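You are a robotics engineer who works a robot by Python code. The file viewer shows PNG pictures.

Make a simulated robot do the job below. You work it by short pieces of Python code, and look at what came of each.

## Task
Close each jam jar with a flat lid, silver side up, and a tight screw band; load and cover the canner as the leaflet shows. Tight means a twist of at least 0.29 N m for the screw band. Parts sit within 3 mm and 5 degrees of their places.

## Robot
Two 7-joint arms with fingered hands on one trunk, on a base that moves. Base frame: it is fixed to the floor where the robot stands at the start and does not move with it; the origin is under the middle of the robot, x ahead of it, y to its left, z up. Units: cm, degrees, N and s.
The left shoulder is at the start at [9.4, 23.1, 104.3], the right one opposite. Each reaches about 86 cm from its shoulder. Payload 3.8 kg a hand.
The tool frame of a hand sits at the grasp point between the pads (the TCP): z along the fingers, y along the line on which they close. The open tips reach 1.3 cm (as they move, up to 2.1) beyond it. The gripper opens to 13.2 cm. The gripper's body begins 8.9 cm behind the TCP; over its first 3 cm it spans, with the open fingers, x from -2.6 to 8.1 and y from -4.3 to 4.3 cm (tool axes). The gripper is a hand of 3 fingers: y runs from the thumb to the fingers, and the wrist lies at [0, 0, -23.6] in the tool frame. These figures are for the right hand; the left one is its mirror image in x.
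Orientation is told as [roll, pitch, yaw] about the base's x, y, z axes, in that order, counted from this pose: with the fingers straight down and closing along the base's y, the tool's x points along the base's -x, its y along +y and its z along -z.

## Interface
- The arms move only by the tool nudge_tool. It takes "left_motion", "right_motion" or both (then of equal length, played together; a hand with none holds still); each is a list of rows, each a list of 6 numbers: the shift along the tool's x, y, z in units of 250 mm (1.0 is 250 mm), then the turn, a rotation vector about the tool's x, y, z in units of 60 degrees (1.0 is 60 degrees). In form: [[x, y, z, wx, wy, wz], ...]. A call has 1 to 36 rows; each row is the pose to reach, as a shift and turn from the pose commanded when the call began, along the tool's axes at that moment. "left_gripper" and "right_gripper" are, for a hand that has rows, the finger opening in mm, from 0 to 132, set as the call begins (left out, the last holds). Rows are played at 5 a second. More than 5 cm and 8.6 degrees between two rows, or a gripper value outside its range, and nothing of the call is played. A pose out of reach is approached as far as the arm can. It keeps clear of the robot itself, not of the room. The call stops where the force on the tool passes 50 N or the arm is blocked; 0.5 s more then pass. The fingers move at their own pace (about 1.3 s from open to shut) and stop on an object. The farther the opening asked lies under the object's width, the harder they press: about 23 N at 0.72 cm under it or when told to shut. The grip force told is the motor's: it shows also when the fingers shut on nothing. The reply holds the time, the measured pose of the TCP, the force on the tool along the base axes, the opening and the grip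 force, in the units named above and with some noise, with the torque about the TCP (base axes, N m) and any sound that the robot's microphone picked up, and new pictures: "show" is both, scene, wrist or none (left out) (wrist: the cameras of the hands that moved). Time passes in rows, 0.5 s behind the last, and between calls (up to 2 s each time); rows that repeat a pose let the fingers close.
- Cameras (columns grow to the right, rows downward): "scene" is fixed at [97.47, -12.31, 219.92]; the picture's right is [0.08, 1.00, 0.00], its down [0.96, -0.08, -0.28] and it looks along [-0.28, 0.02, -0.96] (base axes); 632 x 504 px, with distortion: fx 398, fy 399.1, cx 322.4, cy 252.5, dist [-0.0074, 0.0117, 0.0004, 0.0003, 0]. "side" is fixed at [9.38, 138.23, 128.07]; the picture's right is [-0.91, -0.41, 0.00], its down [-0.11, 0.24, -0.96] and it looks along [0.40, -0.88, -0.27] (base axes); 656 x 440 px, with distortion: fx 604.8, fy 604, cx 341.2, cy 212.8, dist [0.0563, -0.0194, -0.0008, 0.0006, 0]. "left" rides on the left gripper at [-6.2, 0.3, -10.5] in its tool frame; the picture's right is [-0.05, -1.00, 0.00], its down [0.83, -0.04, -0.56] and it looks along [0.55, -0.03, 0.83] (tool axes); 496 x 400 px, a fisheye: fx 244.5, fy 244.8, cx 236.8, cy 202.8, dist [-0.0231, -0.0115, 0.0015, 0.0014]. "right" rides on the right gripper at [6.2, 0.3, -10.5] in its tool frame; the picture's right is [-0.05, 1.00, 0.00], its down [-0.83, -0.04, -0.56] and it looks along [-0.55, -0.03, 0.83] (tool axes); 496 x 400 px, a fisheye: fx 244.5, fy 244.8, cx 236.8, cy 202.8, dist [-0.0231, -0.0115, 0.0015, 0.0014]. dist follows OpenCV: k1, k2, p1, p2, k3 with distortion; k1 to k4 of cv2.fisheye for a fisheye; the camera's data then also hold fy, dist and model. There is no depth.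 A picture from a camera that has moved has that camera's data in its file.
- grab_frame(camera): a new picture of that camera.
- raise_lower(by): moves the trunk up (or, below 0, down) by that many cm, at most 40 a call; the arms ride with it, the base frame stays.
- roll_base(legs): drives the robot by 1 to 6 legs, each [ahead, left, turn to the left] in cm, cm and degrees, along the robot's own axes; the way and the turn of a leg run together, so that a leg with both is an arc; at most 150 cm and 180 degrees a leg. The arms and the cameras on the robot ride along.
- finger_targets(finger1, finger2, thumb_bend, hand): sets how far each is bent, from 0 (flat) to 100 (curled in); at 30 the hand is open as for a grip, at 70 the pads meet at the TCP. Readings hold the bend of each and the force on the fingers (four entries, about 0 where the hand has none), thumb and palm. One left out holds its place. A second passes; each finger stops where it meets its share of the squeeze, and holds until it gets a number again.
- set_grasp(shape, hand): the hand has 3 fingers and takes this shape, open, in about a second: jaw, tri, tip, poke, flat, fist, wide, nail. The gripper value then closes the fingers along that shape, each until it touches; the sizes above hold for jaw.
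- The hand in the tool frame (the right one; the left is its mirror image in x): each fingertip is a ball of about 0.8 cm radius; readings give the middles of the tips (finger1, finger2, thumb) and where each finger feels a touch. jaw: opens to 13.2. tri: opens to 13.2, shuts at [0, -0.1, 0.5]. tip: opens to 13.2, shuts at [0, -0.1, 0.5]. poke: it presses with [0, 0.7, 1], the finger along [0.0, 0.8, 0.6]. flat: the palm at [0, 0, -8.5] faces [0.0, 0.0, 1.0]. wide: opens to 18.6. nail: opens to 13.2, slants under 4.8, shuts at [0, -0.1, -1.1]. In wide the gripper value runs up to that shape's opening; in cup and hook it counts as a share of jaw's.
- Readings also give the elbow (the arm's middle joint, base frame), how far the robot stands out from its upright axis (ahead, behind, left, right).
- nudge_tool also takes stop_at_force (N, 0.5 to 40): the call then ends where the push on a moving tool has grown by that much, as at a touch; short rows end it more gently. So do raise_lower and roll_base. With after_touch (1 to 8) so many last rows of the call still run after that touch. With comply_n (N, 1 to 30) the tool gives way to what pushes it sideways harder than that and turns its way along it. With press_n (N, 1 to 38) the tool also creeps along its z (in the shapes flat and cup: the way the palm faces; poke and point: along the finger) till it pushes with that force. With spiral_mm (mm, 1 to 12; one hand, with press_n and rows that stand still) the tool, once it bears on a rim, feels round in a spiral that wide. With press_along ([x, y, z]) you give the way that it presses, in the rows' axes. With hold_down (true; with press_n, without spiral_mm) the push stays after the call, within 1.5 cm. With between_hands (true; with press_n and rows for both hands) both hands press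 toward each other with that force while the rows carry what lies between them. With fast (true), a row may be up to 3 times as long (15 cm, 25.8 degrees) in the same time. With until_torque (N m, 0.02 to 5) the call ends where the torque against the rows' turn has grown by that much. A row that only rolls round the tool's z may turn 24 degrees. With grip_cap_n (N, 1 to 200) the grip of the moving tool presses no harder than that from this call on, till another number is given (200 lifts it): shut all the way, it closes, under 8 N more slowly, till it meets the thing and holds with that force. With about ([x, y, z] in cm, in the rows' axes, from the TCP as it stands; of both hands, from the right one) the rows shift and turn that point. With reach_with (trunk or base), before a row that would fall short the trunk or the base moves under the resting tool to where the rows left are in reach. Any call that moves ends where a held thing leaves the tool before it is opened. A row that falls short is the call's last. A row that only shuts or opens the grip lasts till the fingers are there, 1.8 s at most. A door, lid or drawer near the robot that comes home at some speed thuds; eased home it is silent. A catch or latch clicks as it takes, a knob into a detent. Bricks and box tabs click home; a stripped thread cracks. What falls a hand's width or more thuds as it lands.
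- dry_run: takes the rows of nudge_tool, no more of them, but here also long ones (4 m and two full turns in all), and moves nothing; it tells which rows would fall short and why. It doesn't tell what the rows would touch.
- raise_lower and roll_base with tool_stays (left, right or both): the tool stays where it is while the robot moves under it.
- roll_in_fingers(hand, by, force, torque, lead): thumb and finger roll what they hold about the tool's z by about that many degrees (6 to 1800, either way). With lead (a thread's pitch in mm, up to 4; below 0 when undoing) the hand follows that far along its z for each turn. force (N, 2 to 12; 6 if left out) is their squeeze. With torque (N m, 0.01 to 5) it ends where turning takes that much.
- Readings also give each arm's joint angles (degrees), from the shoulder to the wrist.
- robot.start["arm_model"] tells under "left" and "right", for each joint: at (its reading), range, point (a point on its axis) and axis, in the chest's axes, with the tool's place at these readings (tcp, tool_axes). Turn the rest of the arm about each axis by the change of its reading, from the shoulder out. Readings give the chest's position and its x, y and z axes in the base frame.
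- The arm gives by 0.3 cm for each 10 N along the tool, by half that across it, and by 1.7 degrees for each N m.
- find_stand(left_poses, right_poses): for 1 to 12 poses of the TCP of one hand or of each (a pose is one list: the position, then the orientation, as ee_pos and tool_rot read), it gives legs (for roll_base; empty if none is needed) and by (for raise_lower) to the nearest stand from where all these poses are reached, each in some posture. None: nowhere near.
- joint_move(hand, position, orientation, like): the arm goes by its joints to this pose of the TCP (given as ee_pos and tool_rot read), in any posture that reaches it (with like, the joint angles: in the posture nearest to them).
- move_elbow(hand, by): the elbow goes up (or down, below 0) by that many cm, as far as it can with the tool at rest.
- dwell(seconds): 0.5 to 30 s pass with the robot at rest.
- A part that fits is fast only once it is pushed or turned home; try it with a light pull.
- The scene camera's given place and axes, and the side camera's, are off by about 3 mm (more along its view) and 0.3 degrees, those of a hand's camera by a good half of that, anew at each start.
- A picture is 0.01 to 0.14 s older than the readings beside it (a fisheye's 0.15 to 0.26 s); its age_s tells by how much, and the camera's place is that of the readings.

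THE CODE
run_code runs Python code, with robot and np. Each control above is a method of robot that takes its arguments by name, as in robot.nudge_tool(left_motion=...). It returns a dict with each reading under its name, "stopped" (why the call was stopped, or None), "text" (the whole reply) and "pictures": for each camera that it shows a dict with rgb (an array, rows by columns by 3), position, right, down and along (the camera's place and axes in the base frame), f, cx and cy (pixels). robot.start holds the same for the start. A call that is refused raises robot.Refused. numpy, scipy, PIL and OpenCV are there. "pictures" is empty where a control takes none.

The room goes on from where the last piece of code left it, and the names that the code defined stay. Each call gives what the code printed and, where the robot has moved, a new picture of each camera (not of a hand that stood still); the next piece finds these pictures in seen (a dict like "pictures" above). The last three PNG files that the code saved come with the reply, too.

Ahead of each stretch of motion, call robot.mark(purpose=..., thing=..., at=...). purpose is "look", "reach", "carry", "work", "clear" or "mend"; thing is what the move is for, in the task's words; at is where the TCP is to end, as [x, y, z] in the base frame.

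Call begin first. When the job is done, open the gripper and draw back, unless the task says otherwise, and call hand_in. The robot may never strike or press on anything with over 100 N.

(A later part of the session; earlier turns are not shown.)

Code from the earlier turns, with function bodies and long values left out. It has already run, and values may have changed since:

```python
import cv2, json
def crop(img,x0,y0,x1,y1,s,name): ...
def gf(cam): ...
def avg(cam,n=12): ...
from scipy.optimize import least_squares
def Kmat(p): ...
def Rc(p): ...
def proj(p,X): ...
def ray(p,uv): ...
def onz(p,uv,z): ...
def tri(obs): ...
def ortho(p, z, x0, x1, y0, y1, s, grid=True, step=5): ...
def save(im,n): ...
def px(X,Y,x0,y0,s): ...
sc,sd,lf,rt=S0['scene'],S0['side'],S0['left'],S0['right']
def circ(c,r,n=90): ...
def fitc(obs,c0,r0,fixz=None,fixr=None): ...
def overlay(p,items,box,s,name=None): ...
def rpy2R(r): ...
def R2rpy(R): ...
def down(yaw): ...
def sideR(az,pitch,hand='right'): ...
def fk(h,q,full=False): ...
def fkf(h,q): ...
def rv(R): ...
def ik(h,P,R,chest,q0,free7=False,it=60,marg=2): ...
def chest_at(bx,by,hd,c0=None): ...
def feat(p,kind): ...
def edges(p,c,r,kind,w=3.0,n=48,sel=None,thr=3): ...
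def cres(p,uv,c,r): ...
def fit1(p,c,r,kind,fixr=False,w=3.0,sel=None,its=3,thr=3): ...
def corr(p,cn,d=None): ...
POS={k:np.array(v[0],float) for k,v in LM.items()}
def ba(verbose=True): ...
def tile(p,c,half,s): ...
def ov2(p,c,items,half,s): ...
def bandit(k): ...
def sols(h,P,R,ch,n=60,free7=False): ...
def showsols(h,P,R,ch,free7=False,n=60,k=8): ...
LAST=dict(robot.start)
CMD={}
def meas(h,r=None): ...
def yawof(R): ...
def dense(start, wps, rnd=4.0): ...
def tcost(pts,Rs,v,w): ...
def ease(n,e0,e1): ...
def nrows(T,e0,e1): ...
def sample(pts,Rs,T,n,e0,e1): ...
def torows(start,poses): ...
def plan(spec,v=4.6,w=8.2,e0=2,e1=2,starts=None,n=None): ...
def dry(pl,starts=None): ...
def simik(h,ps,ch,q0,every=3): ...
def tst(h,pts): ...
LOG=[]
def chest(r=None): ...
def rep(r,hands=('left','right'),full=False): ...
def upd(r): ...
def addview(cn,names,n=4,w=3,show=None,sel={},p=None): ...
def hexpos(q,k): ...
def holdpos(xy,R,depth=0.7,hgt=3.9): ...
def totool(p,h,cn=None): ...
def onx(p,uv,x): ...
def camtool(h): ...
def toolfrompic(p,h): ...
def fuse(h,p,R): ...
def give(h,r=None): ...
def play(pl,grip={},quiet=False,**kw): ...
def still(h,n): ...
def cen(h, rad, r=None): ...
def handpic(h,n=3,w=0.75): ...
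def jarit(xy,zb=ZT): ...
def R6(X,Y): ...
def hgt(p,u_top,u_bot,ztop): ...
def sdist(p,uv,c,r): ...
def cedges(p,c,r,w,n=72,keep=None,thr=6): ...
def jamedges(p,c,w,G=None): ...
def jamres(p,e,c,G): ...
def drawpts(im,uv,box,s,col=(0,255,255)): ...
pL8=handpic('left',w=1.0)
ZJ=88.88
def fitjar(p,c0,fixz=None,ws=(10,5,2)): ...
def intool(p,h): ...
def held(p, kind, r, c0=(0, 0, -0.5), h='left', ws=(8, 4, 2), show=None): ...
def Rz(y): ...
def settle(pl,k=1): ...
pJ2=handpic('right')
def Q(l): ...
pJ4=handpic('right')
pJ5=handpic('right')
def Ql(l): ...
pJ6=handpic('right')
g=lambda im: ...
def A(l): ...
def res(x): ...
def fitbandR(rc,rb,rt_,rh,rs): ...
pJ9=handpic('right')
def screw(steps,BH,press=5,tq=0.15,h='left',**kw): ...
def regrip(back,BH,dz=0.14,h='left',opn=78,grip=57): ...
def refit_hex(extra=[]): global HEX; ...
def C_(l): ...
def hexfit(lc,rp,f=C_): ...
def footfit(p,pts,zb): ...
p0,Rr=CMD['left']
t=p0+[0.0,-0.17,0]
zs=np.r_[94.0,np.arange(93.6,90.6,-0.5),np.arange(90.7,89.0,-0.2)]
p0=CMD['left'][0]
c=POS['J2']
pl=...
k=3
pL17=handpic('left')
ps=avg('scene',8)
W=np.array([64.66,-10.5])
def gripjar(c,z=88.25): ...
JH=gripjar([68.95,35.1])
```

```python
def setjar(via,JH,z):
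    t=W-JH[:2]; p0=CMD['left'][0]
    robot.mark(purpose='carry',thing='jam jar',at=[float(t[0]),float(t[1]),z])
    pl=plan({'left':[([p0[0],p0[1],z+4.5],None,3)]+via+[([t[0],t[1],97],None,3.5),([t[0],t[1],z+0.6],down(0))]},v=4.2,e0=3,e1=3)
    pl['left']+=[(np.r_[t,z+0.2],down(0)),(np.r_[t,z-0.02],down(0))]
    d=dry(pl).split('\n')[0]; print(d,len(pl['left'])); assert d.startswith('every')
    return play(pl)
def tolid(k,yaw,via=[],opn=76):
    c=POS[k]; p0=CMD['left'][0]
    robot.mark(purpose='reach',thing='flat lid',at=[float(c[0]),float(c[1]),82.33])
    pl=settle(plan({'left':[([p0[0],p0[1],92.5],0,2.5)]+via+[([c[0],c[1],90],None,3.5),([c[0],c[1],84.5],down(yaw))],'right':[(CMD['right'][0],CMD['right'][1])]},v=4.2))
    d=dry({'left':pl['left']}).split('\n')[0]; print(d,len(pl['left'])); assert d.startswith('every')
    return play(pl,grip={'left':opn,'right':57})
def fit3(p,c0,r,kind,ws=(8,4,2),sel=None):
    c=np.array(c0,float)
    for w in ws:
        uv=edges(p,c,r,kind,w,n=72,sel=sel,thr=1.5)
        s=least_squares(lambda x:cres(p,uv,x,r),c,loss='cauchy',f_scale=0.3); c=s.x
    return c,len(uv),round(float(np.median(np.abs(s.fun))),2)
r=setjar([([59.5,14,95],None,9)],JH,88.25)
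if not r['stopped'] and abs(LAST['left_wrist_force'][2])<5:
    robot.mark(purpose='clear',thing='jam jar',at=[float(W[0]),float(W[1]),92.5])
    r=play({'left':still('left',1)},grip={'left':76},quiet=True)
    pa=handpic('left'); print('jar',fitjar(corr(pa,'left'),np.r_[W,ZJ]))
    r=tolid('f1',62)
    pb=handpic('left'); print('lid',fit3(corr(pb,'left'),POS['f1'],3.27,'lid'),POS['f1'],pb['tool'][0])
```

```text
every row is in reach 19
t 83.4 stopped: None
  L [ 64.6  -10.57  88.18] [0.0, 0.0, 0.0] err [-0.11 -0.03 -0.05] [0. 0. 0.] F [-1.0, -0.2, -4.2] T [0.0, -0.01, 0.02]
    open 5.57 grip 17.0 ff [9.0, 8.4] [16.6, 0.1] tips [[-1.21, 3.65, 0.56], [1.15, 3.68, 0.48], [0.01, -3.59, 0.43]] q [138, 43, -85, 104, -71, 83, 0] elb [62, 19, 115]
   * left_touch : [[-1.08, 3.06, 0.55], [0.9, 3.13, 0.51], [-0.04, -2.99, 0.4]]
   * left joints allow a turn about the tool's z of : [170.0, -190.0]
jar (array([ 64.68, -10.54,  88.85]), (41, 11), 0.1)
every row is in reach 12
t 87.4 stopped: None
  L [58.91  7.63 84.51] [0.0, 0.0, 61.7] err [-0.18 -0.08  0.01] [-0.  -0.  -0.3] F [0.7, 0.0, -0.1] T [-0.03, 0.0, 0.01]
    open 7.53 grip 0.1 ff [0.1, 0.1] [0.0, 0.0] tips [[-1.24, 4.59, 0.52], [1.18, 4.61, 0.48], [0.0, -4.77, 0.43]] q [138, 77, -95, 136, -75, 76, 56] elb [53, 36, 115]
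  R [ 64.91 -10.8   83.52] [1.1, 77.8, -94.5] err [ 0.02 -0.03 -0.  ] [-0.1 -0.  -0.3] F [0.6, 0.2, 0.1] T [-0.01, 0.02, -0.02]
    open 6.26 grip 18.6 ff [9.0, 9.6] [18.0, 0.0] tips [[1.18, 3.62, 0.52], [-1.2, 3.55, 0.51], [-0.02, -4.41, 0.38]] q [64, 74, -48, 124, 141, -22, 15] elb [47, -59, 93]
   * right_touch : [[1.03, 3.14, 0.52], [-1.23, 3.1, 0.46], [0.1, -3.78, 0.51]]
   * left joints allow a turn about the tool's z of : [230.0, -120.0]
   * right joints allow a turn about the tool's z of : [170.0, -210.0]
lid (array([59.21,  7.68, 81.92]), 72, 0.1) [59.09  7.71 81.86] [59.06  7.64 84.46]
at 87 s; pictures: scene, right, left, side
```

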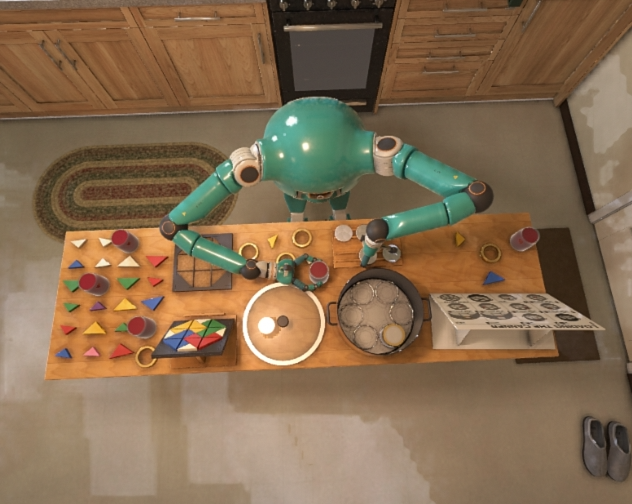

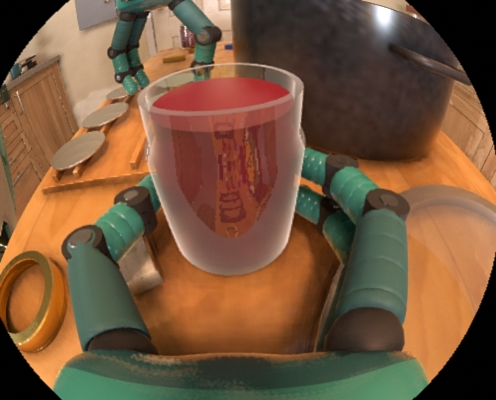

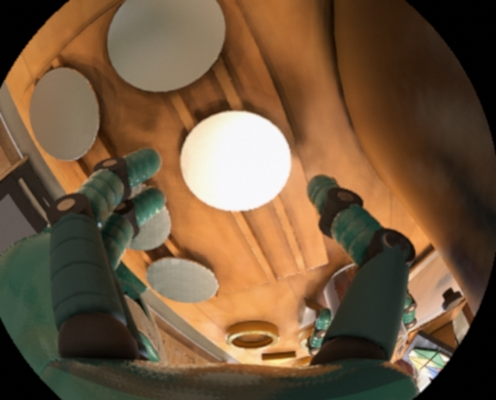

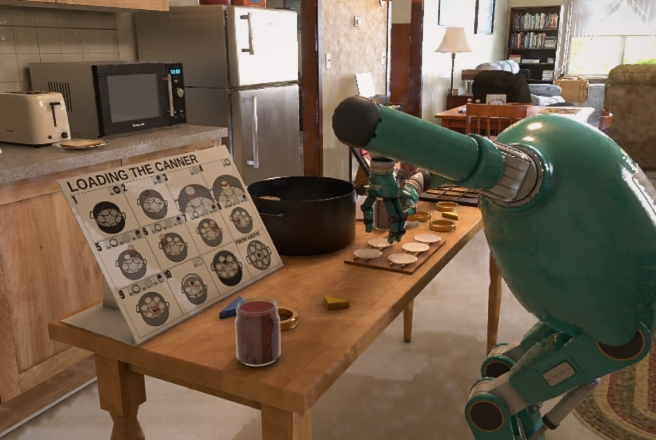

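```python
from scipy.optimize import minimize
def griplid(c,z=82.34):
    Rr=CMD['left'][1]
    r=play(plan({'left':[([c[0],c[1],z],Rr)]},v=1.2,e0=0,e1=1),quiet=True)
    print('down',LAST['left_ee_pos'],LAST['left_wrist_force'],LAST['left_finger forces'])
    r=play({'left':still('left',1)},grip={'left':57})
    p=handpic('left',w=1.0); f=held(p,'lid',3.25); print('lid in hand',f); return f[0]
def grads(p,sig=0.6):
    im=p['rgbf']/ (p['rgbf'].mean()/110.); im=cv2.GaussianBlur(np.sqrt(im)*14,(0,0),sig)
    return cv2.Sobel(im,cv2.CV_32F,1,0,ksize=3)/8,cv2.Sobel(im,cv2.CV_32F,0,1,ksize=3)/8
def gscore(G,p,curves,c):
    tot=0
    for dz,r,a0,a1,w in curves:
        a=np.radians(np.linspace(a0,a1,40)); X=np.stack([c[0]+r*np.cos(a),c[1]+r*np.sin(a),np.full(40,c[2]+dz)],1)
        U=proj(p,X); T=np.gradient(U,axis=0); L=np.linalg.norm(T,axis=1); N=np.stack([T[:,1],-T[:,0]],1)/L[:,None]
        mx=U[:,0].astype(np.float32)[None]; my=U[:,1].astype(np.float32)[None]
        gx=cv2.remap(G[0],mx,my,cv2.INTER_LINEAR)[0]; gy=cv2.remap(G[1],mx,my,cv2.INTER_LINEAR)[0]
        m=np.linalg.norm(gx*N[:,:1]+gy*N[:,1:],axis=1); tot+=w*np.sum(np.log1p(m/3)*np.sqrt(L))/np.sum(np.sqrt(L))
    return tot
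def gfit(p,curves,c0,span=(.3,.3,.4),step=0.06):
    G=grads(p); ax=[np.arange(-s,s+1e-6,step) if s else np.zeros(1) for s in span]; best=[]
    for dx in ax[0]:
        for dy in ax[1]:
            for dz in ax[2]: c=np.array(c0)+[dx,dy,dz]; best.append((gscore(G,p,curves,c),c))
    best.sort(key=lambda t:-t[0]); m=np.array([s>0 for s in span])
    s=minimize(lambda d:-gscore(G,p,curves,best[0][1]+d*m),np.zeros(3),method='Nelder-Mead',options=dict(initial_simplex=np.vstack([np.zeros(3),0.03*np.eye(3)]),xatol=.003,fatol=1e-4))
    return best[0][1]+s.x*m,round(-s.fun,2)
def drawcurves(p,items,box,s,name=None):
    box=np.array(box); im=cv2.resize(p['rgb'][box[1]:box[3],box[0]:box[2]],None,fx=s,fy=s,interpolation=cv2.INTER_CUBIC).copy()
    for curves,c,col in items:
        for dz,r,a0,a1,w in curves:
            a=np.radians(np.linspace(a0,a1,30)); drawpts(im,proj(p,np.stack([c[0]+r*np.cos(a),c[1]+r*np.sin(a),np.full(30,c[2]+dz)],1)),box,s,col)
    if name: save(im,name)
    return im
def curvesR(az):
    n=az+180   # direction from the jar to the right camera
    return dict(jar=[(0,3.2,n-110,n+110,1),(0,2.87,n-75,n+75,1)],
      lid=[(0.16,3.24,n+70,n+290,1.5),(0,3.24,n-75,n+75,1),(0.16,3.24,n-60,n+60,0.5)],
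      band=[(-1.6,3.51,n-40,n+72,1),(0,3.43,n+80,n+170,.7),(0,2.72,n+10,n+170,1),(-0.15,3.53,n+55,n+80,.5)])
CV=curvesR(85)
def fixR(p,ref):
    q=dict(p)
    for k in('position','right','down','along'): q[k]=ref[k]
    return corr(q,'right')
a=fixR(pJ2,pJ2); fj=gfit(a,CV['jar'],[64.7,-10.5,89.1]); fl=gfit(a,CV['lid'],[64.7,-10.5,90.2]); print(fj,fl)
drawcurves(a,[(CV['jar'],fj[0],(0,255,0)),(CV['lid'],fl[0],(0,255,255))],(90,0,390,160),5,'a.png')
print('placed lid',gfit(fixR(pJ4,pJ2),CV['lid'],[64.7,-10.5,89.1]))
for p,z in((pJ5,91.3),(pJ6,90.7),(pJ9,90.1)):
    fb=gfit(fixR(p,pJ2),CV['band'],[64.75,-10.55,z]); print('band',fb)
    if p is pJ5: drawcurves(fixR(p,pJ2),[(CV['band'],fb[0],(0,255,0))],(90,0,390,160),5,'b.png')
LH=griplid([59.17,7.69])
```

```text
(array([ 64.72, -10.61,  89.06]), np.float64(4.35)) (array([ 64.64, -10.51,  90.16]), np.float64(5.95))
placed lid (array([ 64.66, -10.63,  89.06]), np.float64(6.18))
band (array([ 64.9 , -10.78,  91.24]), np.float64(5.91))
band (array([ 64.91, -10.6 ,  90.71]), np.float64(5.99))
band (array([ 64.75, -10.56,  90.14]), np.float64(5.63))
down [59.17, 7.68, 82.25] [0.1, -0.2, 0.7] [0.0, 0.1, 0.0, 0.0, 0.0, 0.0]
t 90.2 stopped: stopped in row 1 (left hand): the held thing left the tool; the commanded pose is now the measured one
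  L [59.17  7.68 82.26] [0.0, 0.3, 62.1] err [ 0.   -0.01 -0.06] [-0.2  0.1  0.1] F [0.3, 0.2, -0.4] T [0.02, 0.03, -0.02]
    open 6.01 grip 0.2 ff [0.1, 0.0] [0.3, 0.0] tips [[-1.17, 3.84, 0.46], [1.19, 3.62, 0.48], [0.06, -4.01, 0.31]] q [135, 76, -97, 136, -79, 74, 57] elb [54, 36, 114]
   * left_mean force : [-0.14, 0.09, 0.02]
   * right_mean force : [0.13, -0.15, -0.29]
   * right_touch : [[1.1, 3.09, 0.45], [-1.21, 3.11, 0.47], [0.05, -3.84, 0.45]]
   * left joints allow a turn about the tool's z of : [230.0, -110.0]
lid in hand (array([0.93, 0.42, 0.59]), 33, 0.43)
at 90 s; pictures: scene, left, side, a.png, b.png
```

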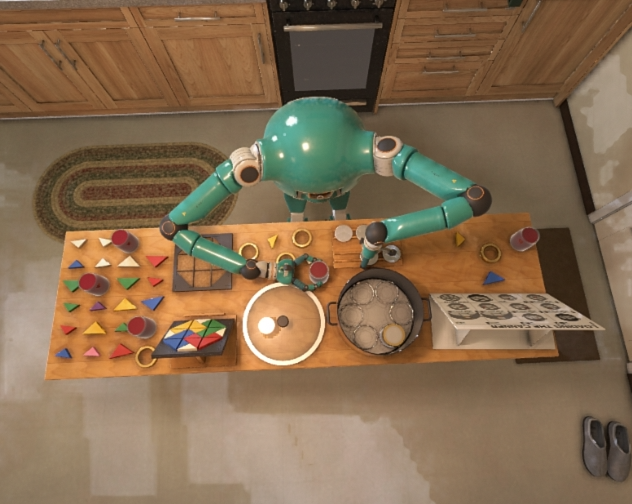

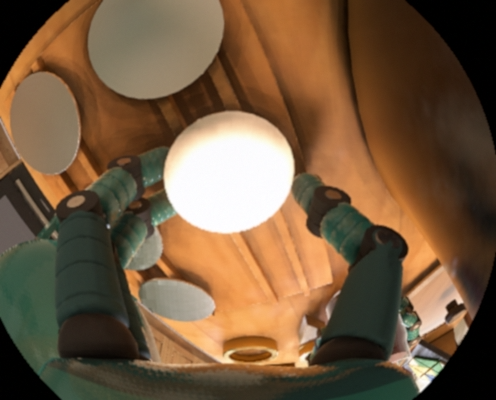

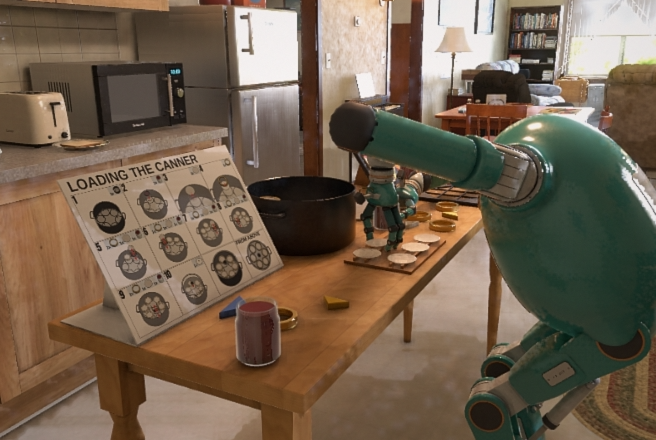

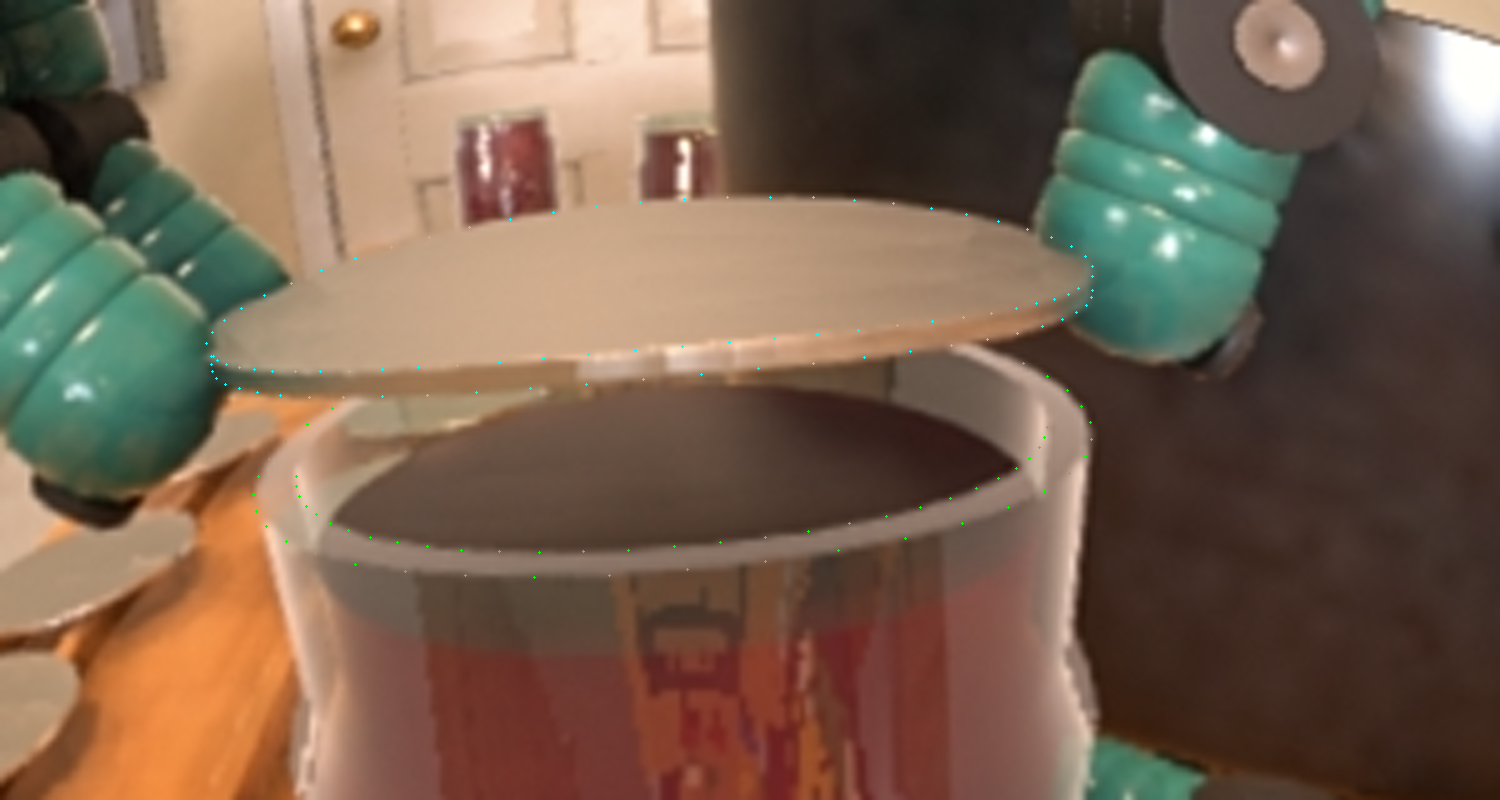

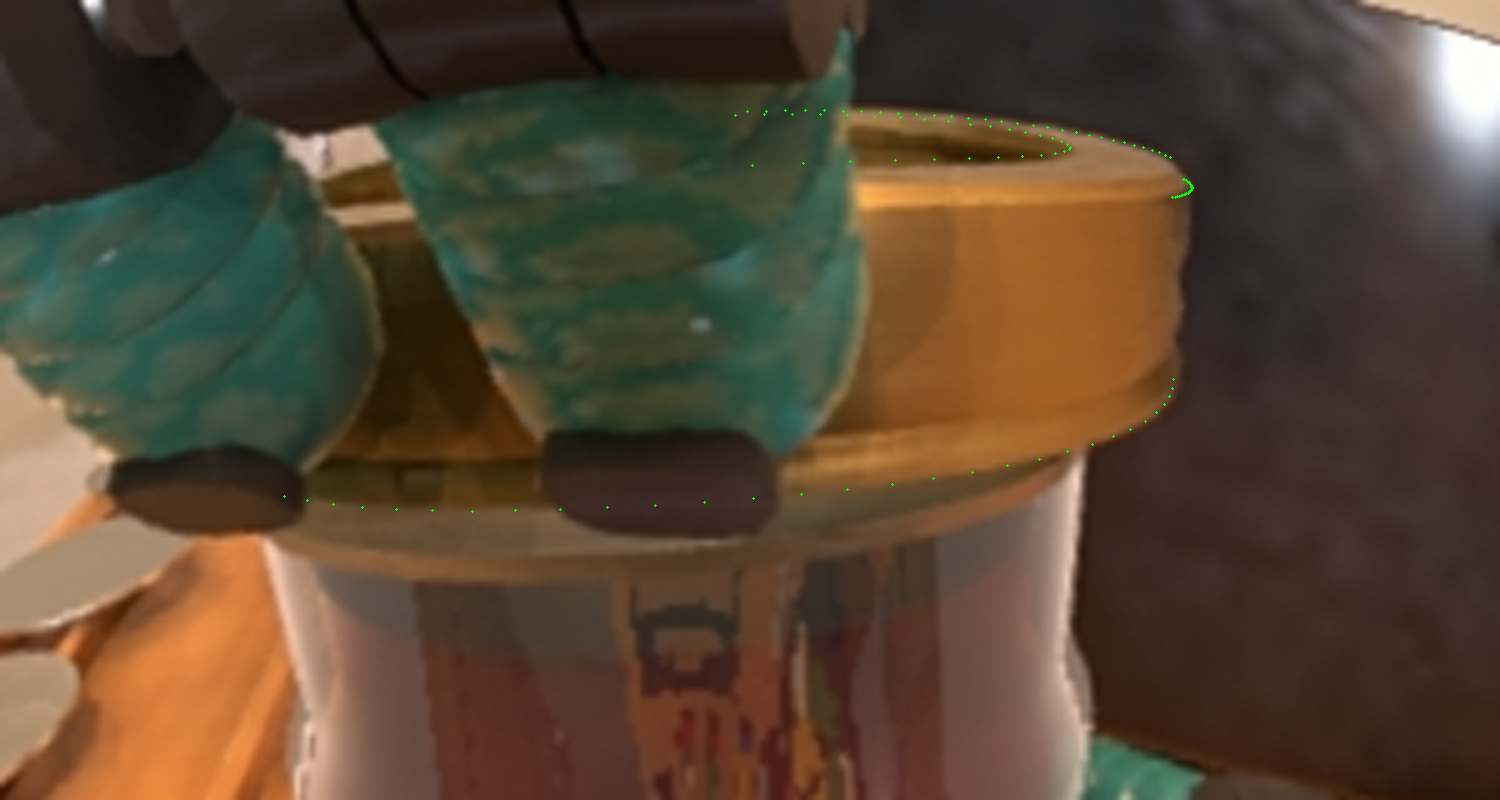

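```python
pX=handpic('left',n=6,w=1.0); pY=handpic('right',n=6)
crop(pX['rgb'],110,70,370,290,5,'a.png'); crop(pY['rgb'],60,50,220,170,8,'b.png')
crop(avg('side',6)['rgb'],350,215,440,275,14,'c.png')
print(LOG[-1]['text'])
```

```text
time_s: 90.2
left_ee_pos: [59.17, 7.68, 82.26]
left_tool_rot: [0.0, 0.3, 62.1]
left_wrist_force: [0.3, 0.2, -0.4]
left_mean force: [-0.14, 0.09, 0.02]
left_wrist_torque: [0.02, 0.03, -0.02]
left_opening: 6.01
left_finger_force: 0.2
left_shape: jaw
left_bend: [51.0, 53.0, 51.0]
left_finger forces: [0.1, 0.0, 0.0, 0.0, 0.3, 0.0]
left_fingertips: [[-1.17, 3.84, 0.46], [1.19, 3.62, 0.48], [0.06, -4.01, 0.31]]
left_joint angles: [135.2, 76.2, -96.6, 136.3, -78.7, 73.9, 57.4]
left_elbow: [54.07, 36.04, 113.54]
right_ee_pos: [64.91, -10.79, 83.52]
right_tool_rot: [1.0, 77.9, -94.6]
right_wrist_force: [1.2, -0.8, -0.2]
right_mean force: [0.13, -0.15, -0.29]
right_wrist_torque: [-0.02, -0.01, 0.02]
right_opening: 6.26
right_finger_force: 18.5
right_shape: jaw
right_bend: [53.0, 53.0, 49.0]
right_finger forces: [9.0, 9.6, 0.1, 0.1, 18.1, 0.0]
right_fingertips: [[1.18, 3.62, 0.52], [-1.2, 3.55, 0.51], [-0.02, -4.41, 0.38]]
right_touch: [[1.1, 3.09, 0.45], [-1.21, 3.11, 0.47], [0.05, -3.84, 0.45]]
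right_joint angles: [63.5, 74.1, -48.0, 124.1, 140.7, -21.9, 14.6]
right_elbow: [47.26, -58.96, 92.52]
left joints allow a turn about the tool's z of: [230.0, -110.0]
trunk travel left (down, up): [-32.1, 16.1]
robot x, y, heading: [21.94, -7.8, 0.3]
stands out: [49.6, 28.5, 51.5, 57.4]
chest position: [26.94, -8.14, 101.97]
chest axes: [[0.8552, 0.0, -0.5184], [0.0001, 1.0, 0.0], [0.5184, 0.0, 0.8552]]
stopped in row 1 (left hand): the held thing left the tool; the commanded pose is now the measured one
at 90 s; pictures: a.png, b.png, c.png
```

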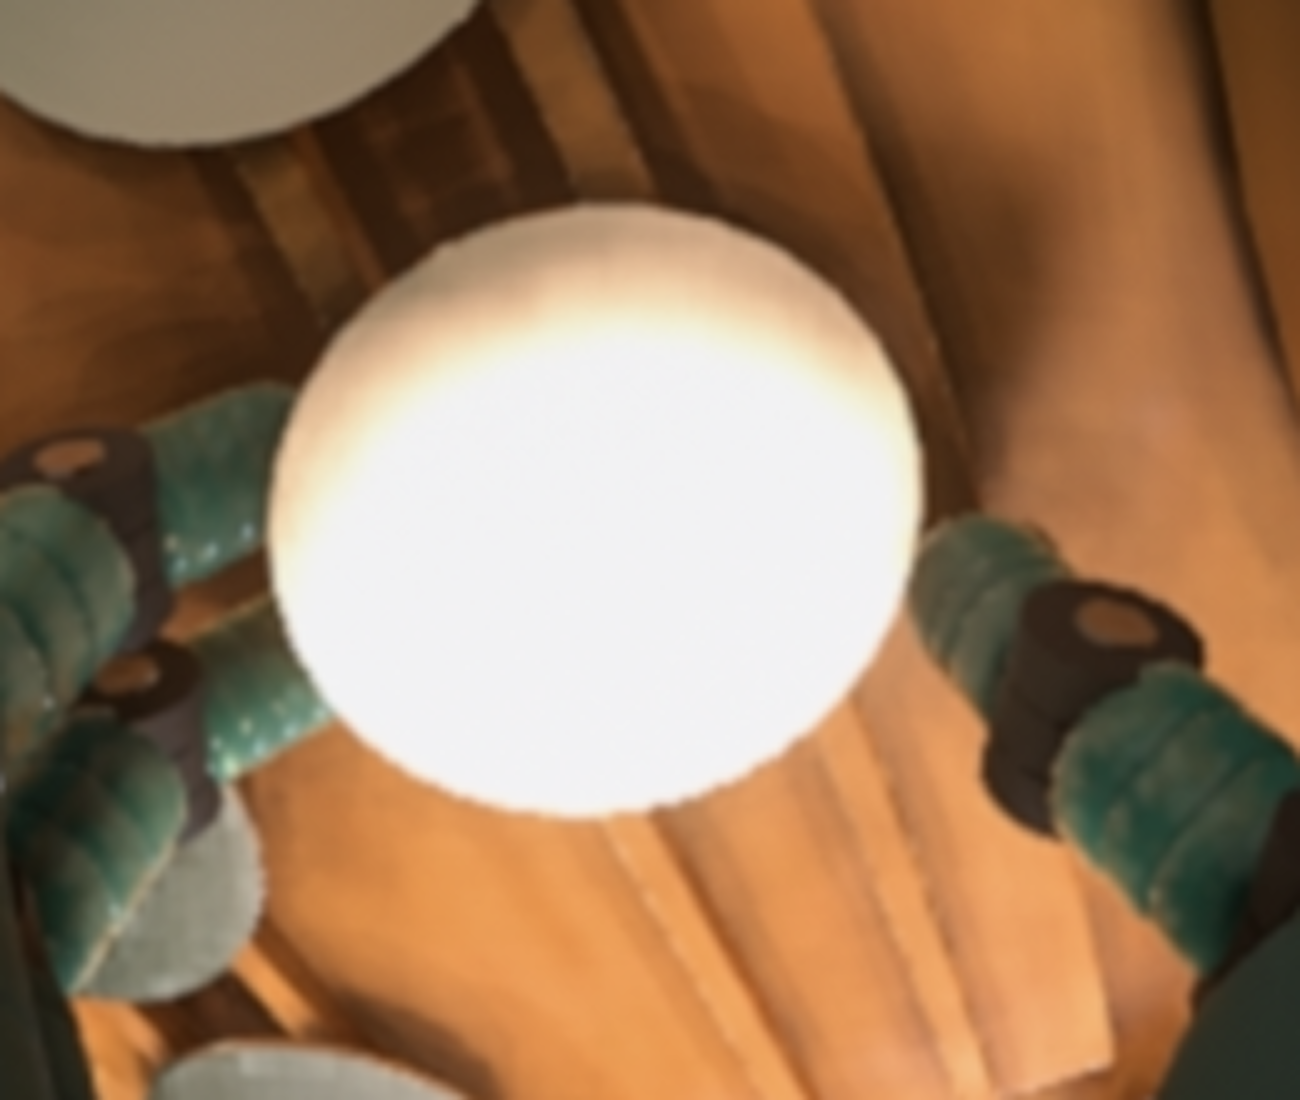

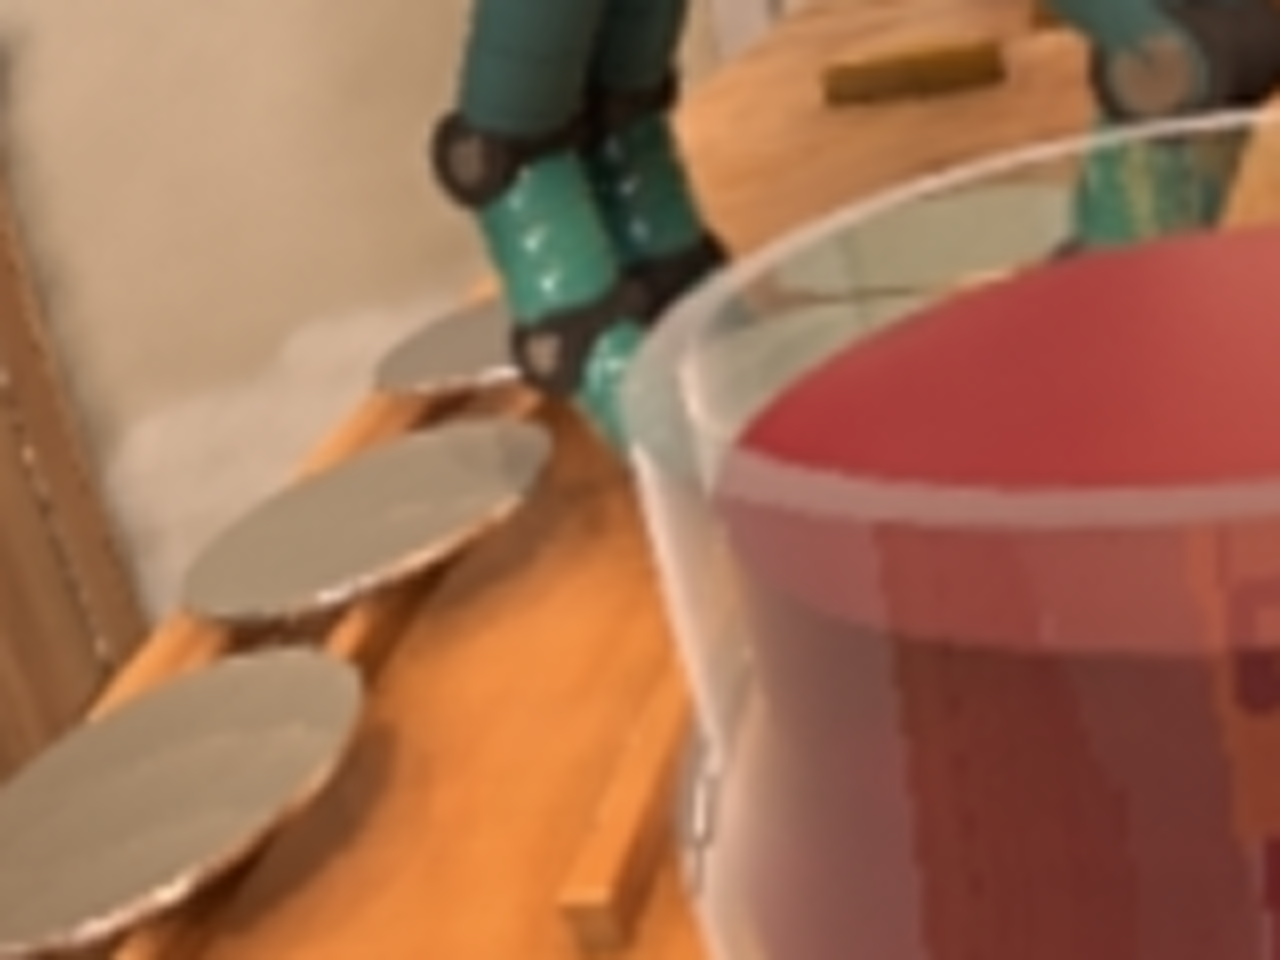

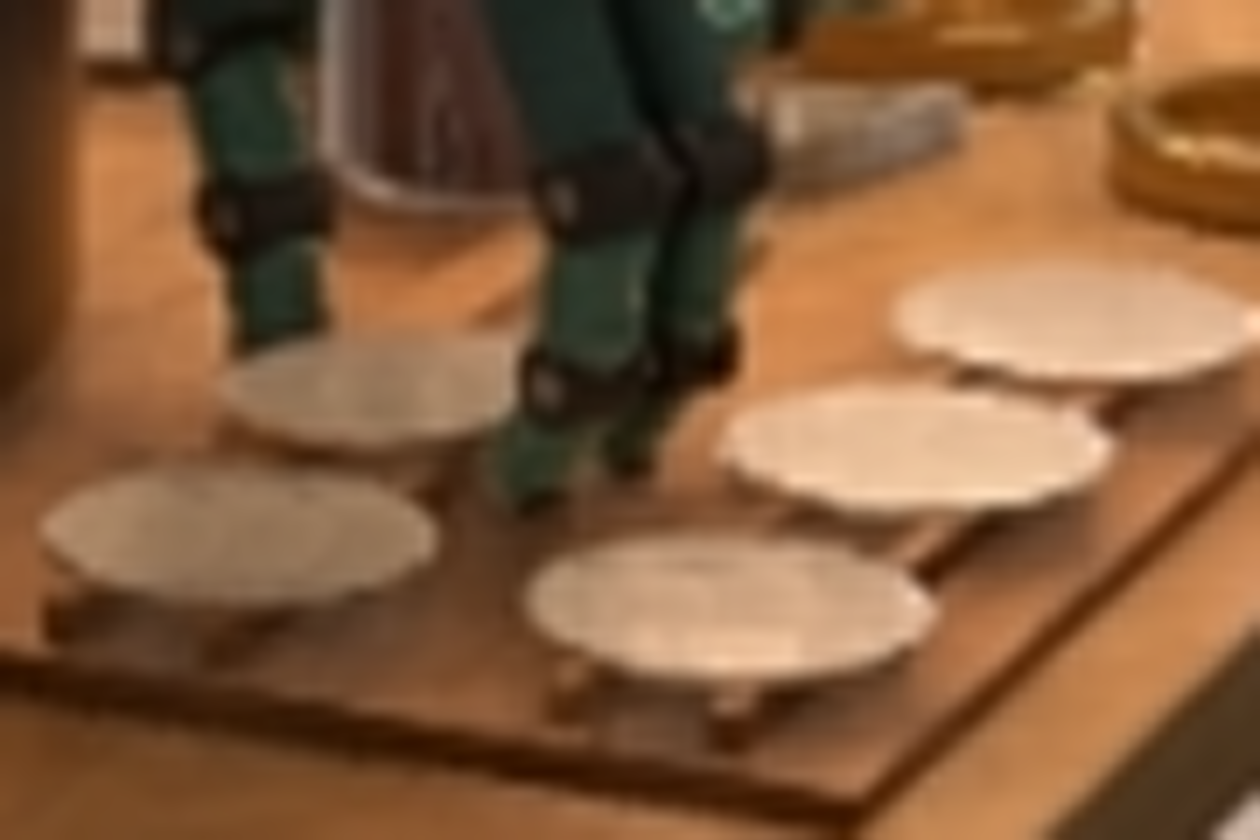

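```python
lc=corr(pX,'left')
U=np.array([px(a,b,110,70,5) for a,b in [(610,200),(450,243),(330,345),(269,520),(310,680),(420,778),(580,819),(740,788),(860,685),(923,500),(880,360),(770,250)]])
def tiltres(x):
    n=np.array([x[3],x[4],1.]); n/=np.linalg.norm(n); D=ray(lc,U); t=((x[:3]-lc['position'])@n)/(D@n); X=lc['position']+D*t[:,None]
    return np.linalg.norm(X-x[:3],axis=1)-3.27
s=least_squares(tiltres,[59,7.8,82.3,0.1,0]); print(s.x,np.abs(s.fun).max(),np.degrees(np.arctan(np.hypot(*s.x[3:]))))
lc=corr(pL8,'left')
U=np.array([px(a,b,140,95,5) for a,b in [(470,132),(330,160),(215,250),(152,420),(240,610),(350,672),(470,694),(620,668),(740,565),(781,390),(720,250),(600,162)]])
s=least_squares(tiltres,[59,0,81.8,0.,0]); print('first lid',s.x,pL8['tool'][0],np.abs(s.fun).max())
```

```text
[59.28  8.22 82.12  0.16  0.06] 0.048624547885701475 9.582670107768969
first lid [59.08 -0.13 81.91 -0.02  0.02] [59.07 -0.14 82.33] 0.04168336337768652
at 90 s; pictures: none, as the robot has not moved
```

```python
robot.mark(purpose='mend',thing='flat lid',at=[59.2,7.9,82.45])
r=play({'left':still('left',1)},grip={'left':76})
pX=handpic('left',n=4,w=1.0)
f=held(pX,'lid',3.27,show='a.png'); print(f, CMD['left'][0]+Rz(62)@f[0])
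```

```text
t 90.9 stopped: None
  L [59.16  7.67 82.25] [0.0, 0.3, 62.1] err [-0.01 -0.01 -0.02] [-0.2  0.1  0.1] F [-0.2, -0.3, -0.5] T [-0.01, 0.0, -0.05]
    open 7.53 grip 0.1 ff [0.0, 0.0] [0.0, 0.0] tips [[-1.23, 4.6, 0.57], [1.16, 4.59, 0.48], [-0.01, -4.74, 0.41]] q [135, 76, -96, 136, -79, 74, 57] elb [54, 36, 114]
   * left_mean force : [-0.02, -0.51, -0.07]
   * right_mean force : [0.24, -0.22, 0.03]
   * right_touch : [[1.13, 3.1, 0.49], [-1.16, 3.07, 0.52], [0.09, -3.77, 0.53]]
   * left joints allow a turn about the tool's z of : [230.0, -110.0]
(array([ 0.54,  0.03, -0.38]), 50, 0.1) [59.39  8.17 81.89]
at 91 s; pictures: scene, left, side, a.png
```

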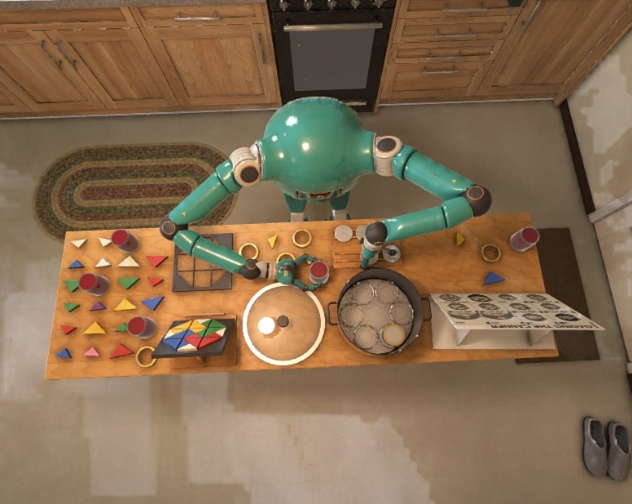

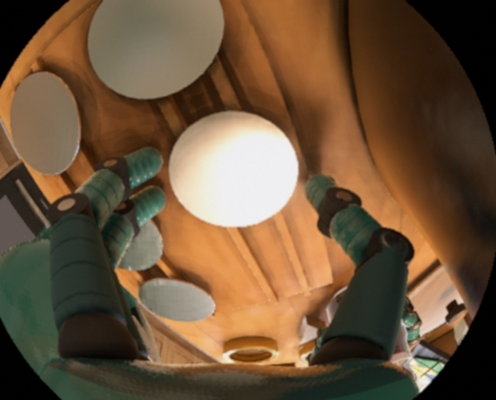

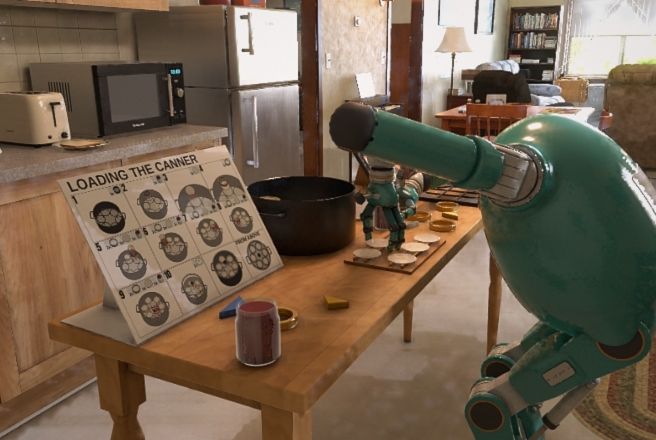

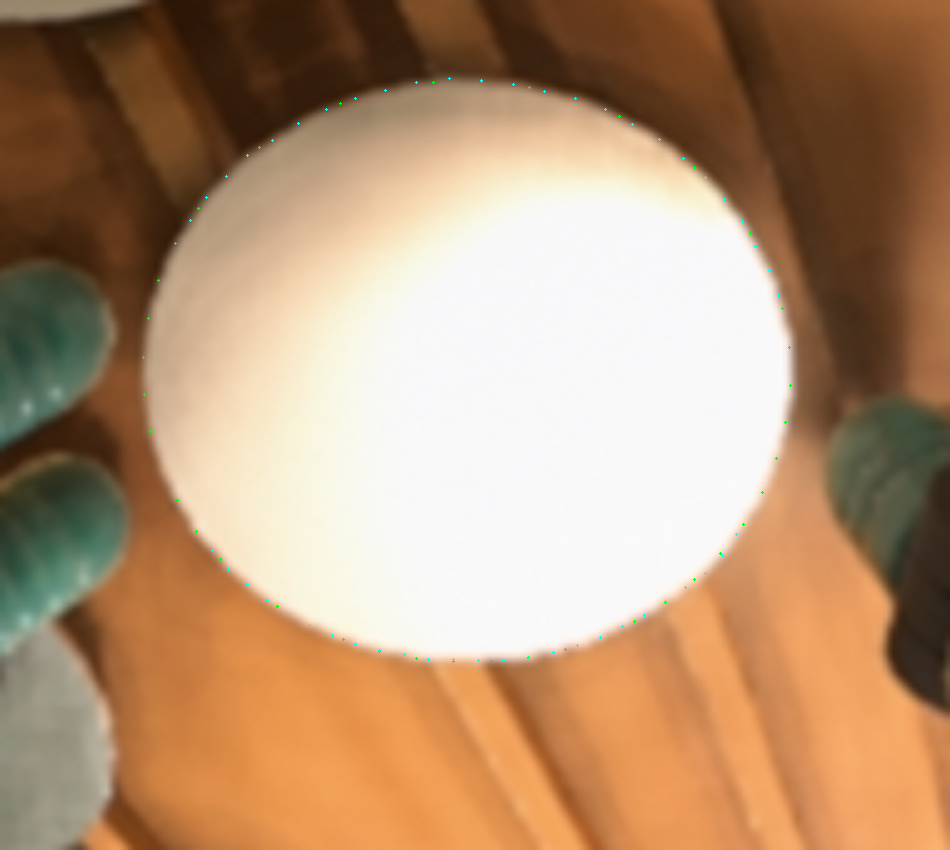

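```python
p0,Rr=CMD['left']; t=p0+Rz(62)@np.array([0.57,-0.03,0.17])
r=play({'left':[((p0+t)/2,down(62)),(t,down(62))]},quiet=True)
r=play({'left':still('left',1)},grip={'left':54},grip_cap_n=4)
pX=handpic('left',n=4,w=1.0)
f=held(pX,'lid',3.27,show='a.png'); print(f, CMD['left'][0]+Rz(62)@f[0])
```

```text
t 93.0 stopped: None
  L [59.44  8.16 82.41] [0.0, 0.3, 62.1] err [-0.02 -0.01 -0.01] [-0.2  0.1  0.1] F [0.4, -0.4, -0.1] T [0.0, 0.01, 0.01]
    open 5.96 grip 4.0 ff [1.8, 1.7] [3.3, 0.1] tips [[-1.17, 3.77, 0.5], [1.22, 3.78, 0.5], [-0.01, -3.86, 0.43]] q [135, 77, -96, 136, -78, 74, 56] elb [54, 37, 114]
   * left_mean force : [0.07, -0.02, 0.24]
   * left_touch : [[-0.94, 3.2, 0.43], [0.95, 3.19, 0.57], [0.12, -3.2, 0.45]]
   * right_mean force : [0.23, -0.03, 0.11]
   * right_touch : [[1.09, 3.15, 0.49], [-1.22, 3.11, 0.49], [-0.01, -3.8, 0.46]]
   * left joints allow a turn about the tool's z of : [230.0, -120.0]
(array([-0.05, -0.  , -0.51]), 50, 0.1) [59.43  8.12 81.91]
at 93 s; pictures: scene, left, side, a.png
```

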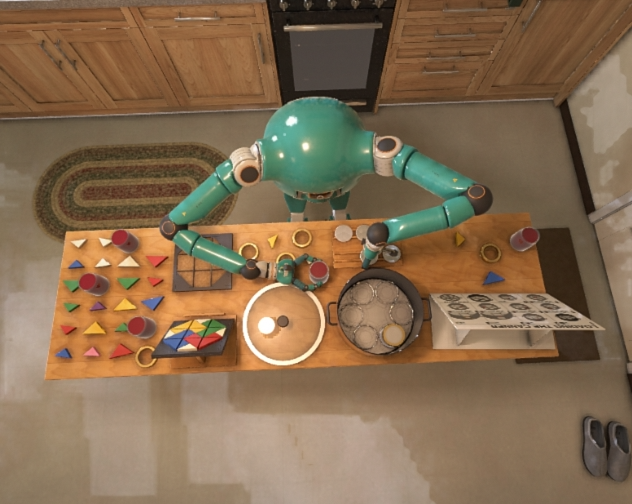

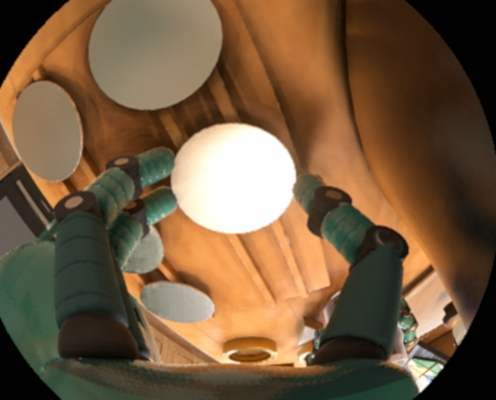

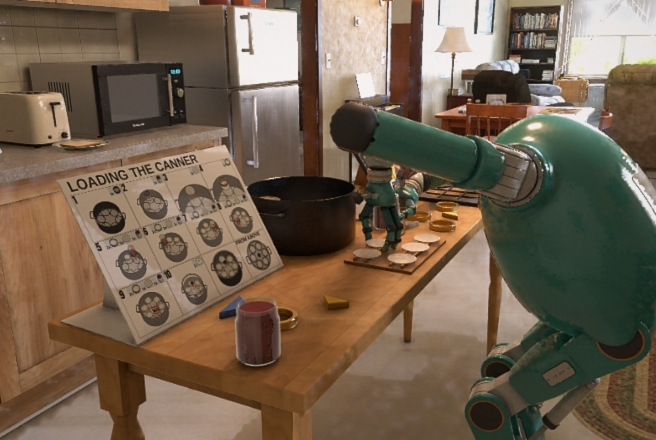

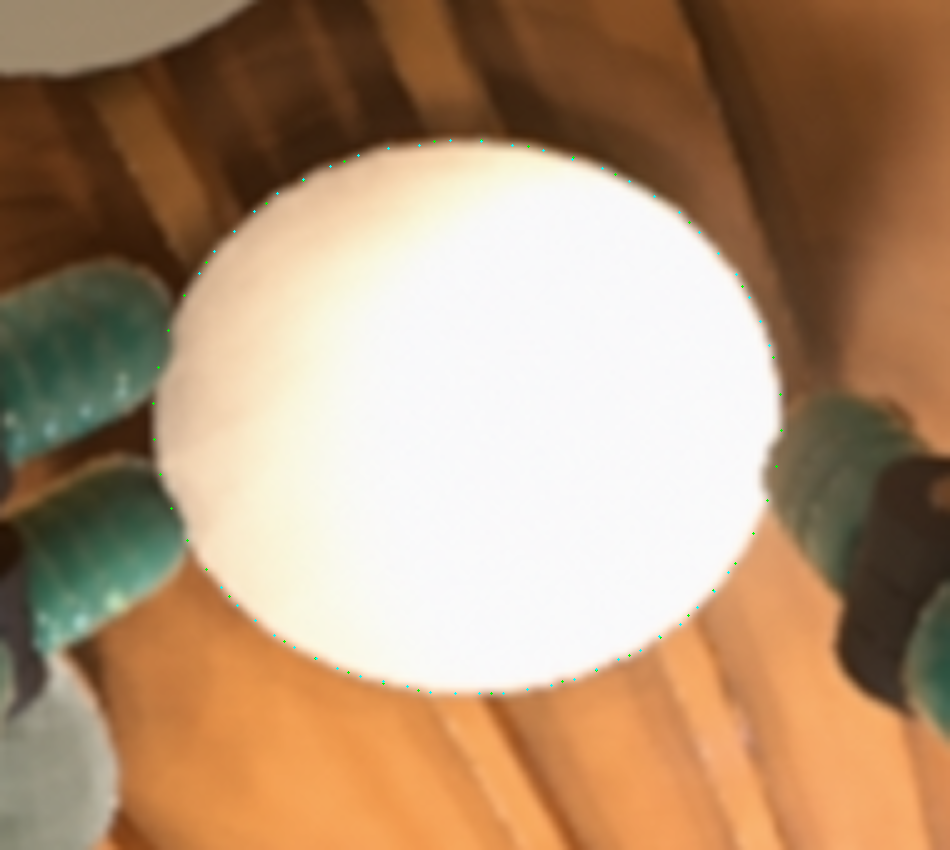

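```python
LH=f[0]
def jarR(az,c0):
    global REF,CV,JR
    REF=handpic('right',n=4,w=0.9); CV=curvesR(az)
    a=fixR(REF,REF); c=fitjar(a,c0)[0]; fj=gfit(a,CV['jar'],c,span=(.12,.18,.12),step=0.04); JR=fj[0]; print('jar in R',c,fj); return JR
def lidover(LH,yaw=90,via=[],dRL=(0.0,0.1)):
    tgt=np.r_[JR[:2]+dRL,89.0+0.08-0.1]-Rz(yaw)@LH; p0=CMD['left'][0]
    robot.mark(purpose='carry',thing='flat lid',at=[float(x) for x in tgt])
    pl=settle(plan({'left':[([p0[0],p0[1],88 if via else 93],None,3.5)]+via+[([tgt[0],tgt[1],93],down(yaw),2.2),(tgt+[0,0,1.1],down(yaw))]},v=4.0,e0=2,e1=3))
    d=dry(pl).split('\n')[0]; print(d,len(pl['left'])); assert d.startswith('every')
    r=play(pl); a=fixR(handpic('right'),REF)
    fj=gfit(a,CV['jar'],JR,span=(.08,.12,.08),step=.04); fl=gfit(a,CV['lid'],JR+[0,0,1.15],span=(.36,.48,.42)); print('jar',fj,'lid',fl,'d',fl[0]-JR)
    drawcurves(a,[(CV['jar'],JR,(0,255,0)),(CV['lid'],fl[0],(0,255,255))],(90,0,390,160),5,'b.png')
    return fl[0]-JR
jarR(85,[64.6,-10.6,89.06])
dl=lidover(LH,via=[([60.5,1,92.5],None,4)])
```

```text
jar in R [ 64.6  -10.58  88.99] (array([ 64.59, -10.68,  89.03]), np.float64(4.06))
every row is in reach 11
t 95.4 stopped: None
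  L [ 64.52 -10.57  90.76] [0.2, -0.1, 90.2] err [-0.07 -0.04  0.17] [0.1 0.2 0.2] F [0.1, -0.6, 0.3] T [0.0, -0.03, -0.01]
    open 5.94 grip 4.3 ff [1.9, 1.8] [3.7, 0.0] tips [[-1.18, 3.68, 0.52], [1.22, 3.78, 0.5], [-0.01, -3.86, 0.43]] q [148, 43, -93, 103, -63, 79, 86] elb [60, 19, 119]
   * left_touch : [[-0.98, 3.07, 0.51], [0.92, 3.16, 0.51], [0.08, -3.13, 0.44]]
   * right_touch : [[1.12, 3.1, 0.4], [-1.18, 3.03, 0.49], [-0.01, -3.76, 0.52]]
   * left joints allow a turn about the tool's z of : [260.0, -100.0]
jar (array([ 64.59, -10.67,  89.02]), np.float64(4.29)) lid (array([ 64.47, -10.73,  90.36]), np.float64(5.5)) d [-0.12 -0.05  1.33]
at 95 s; pictures: scene, left, side, b.png
```

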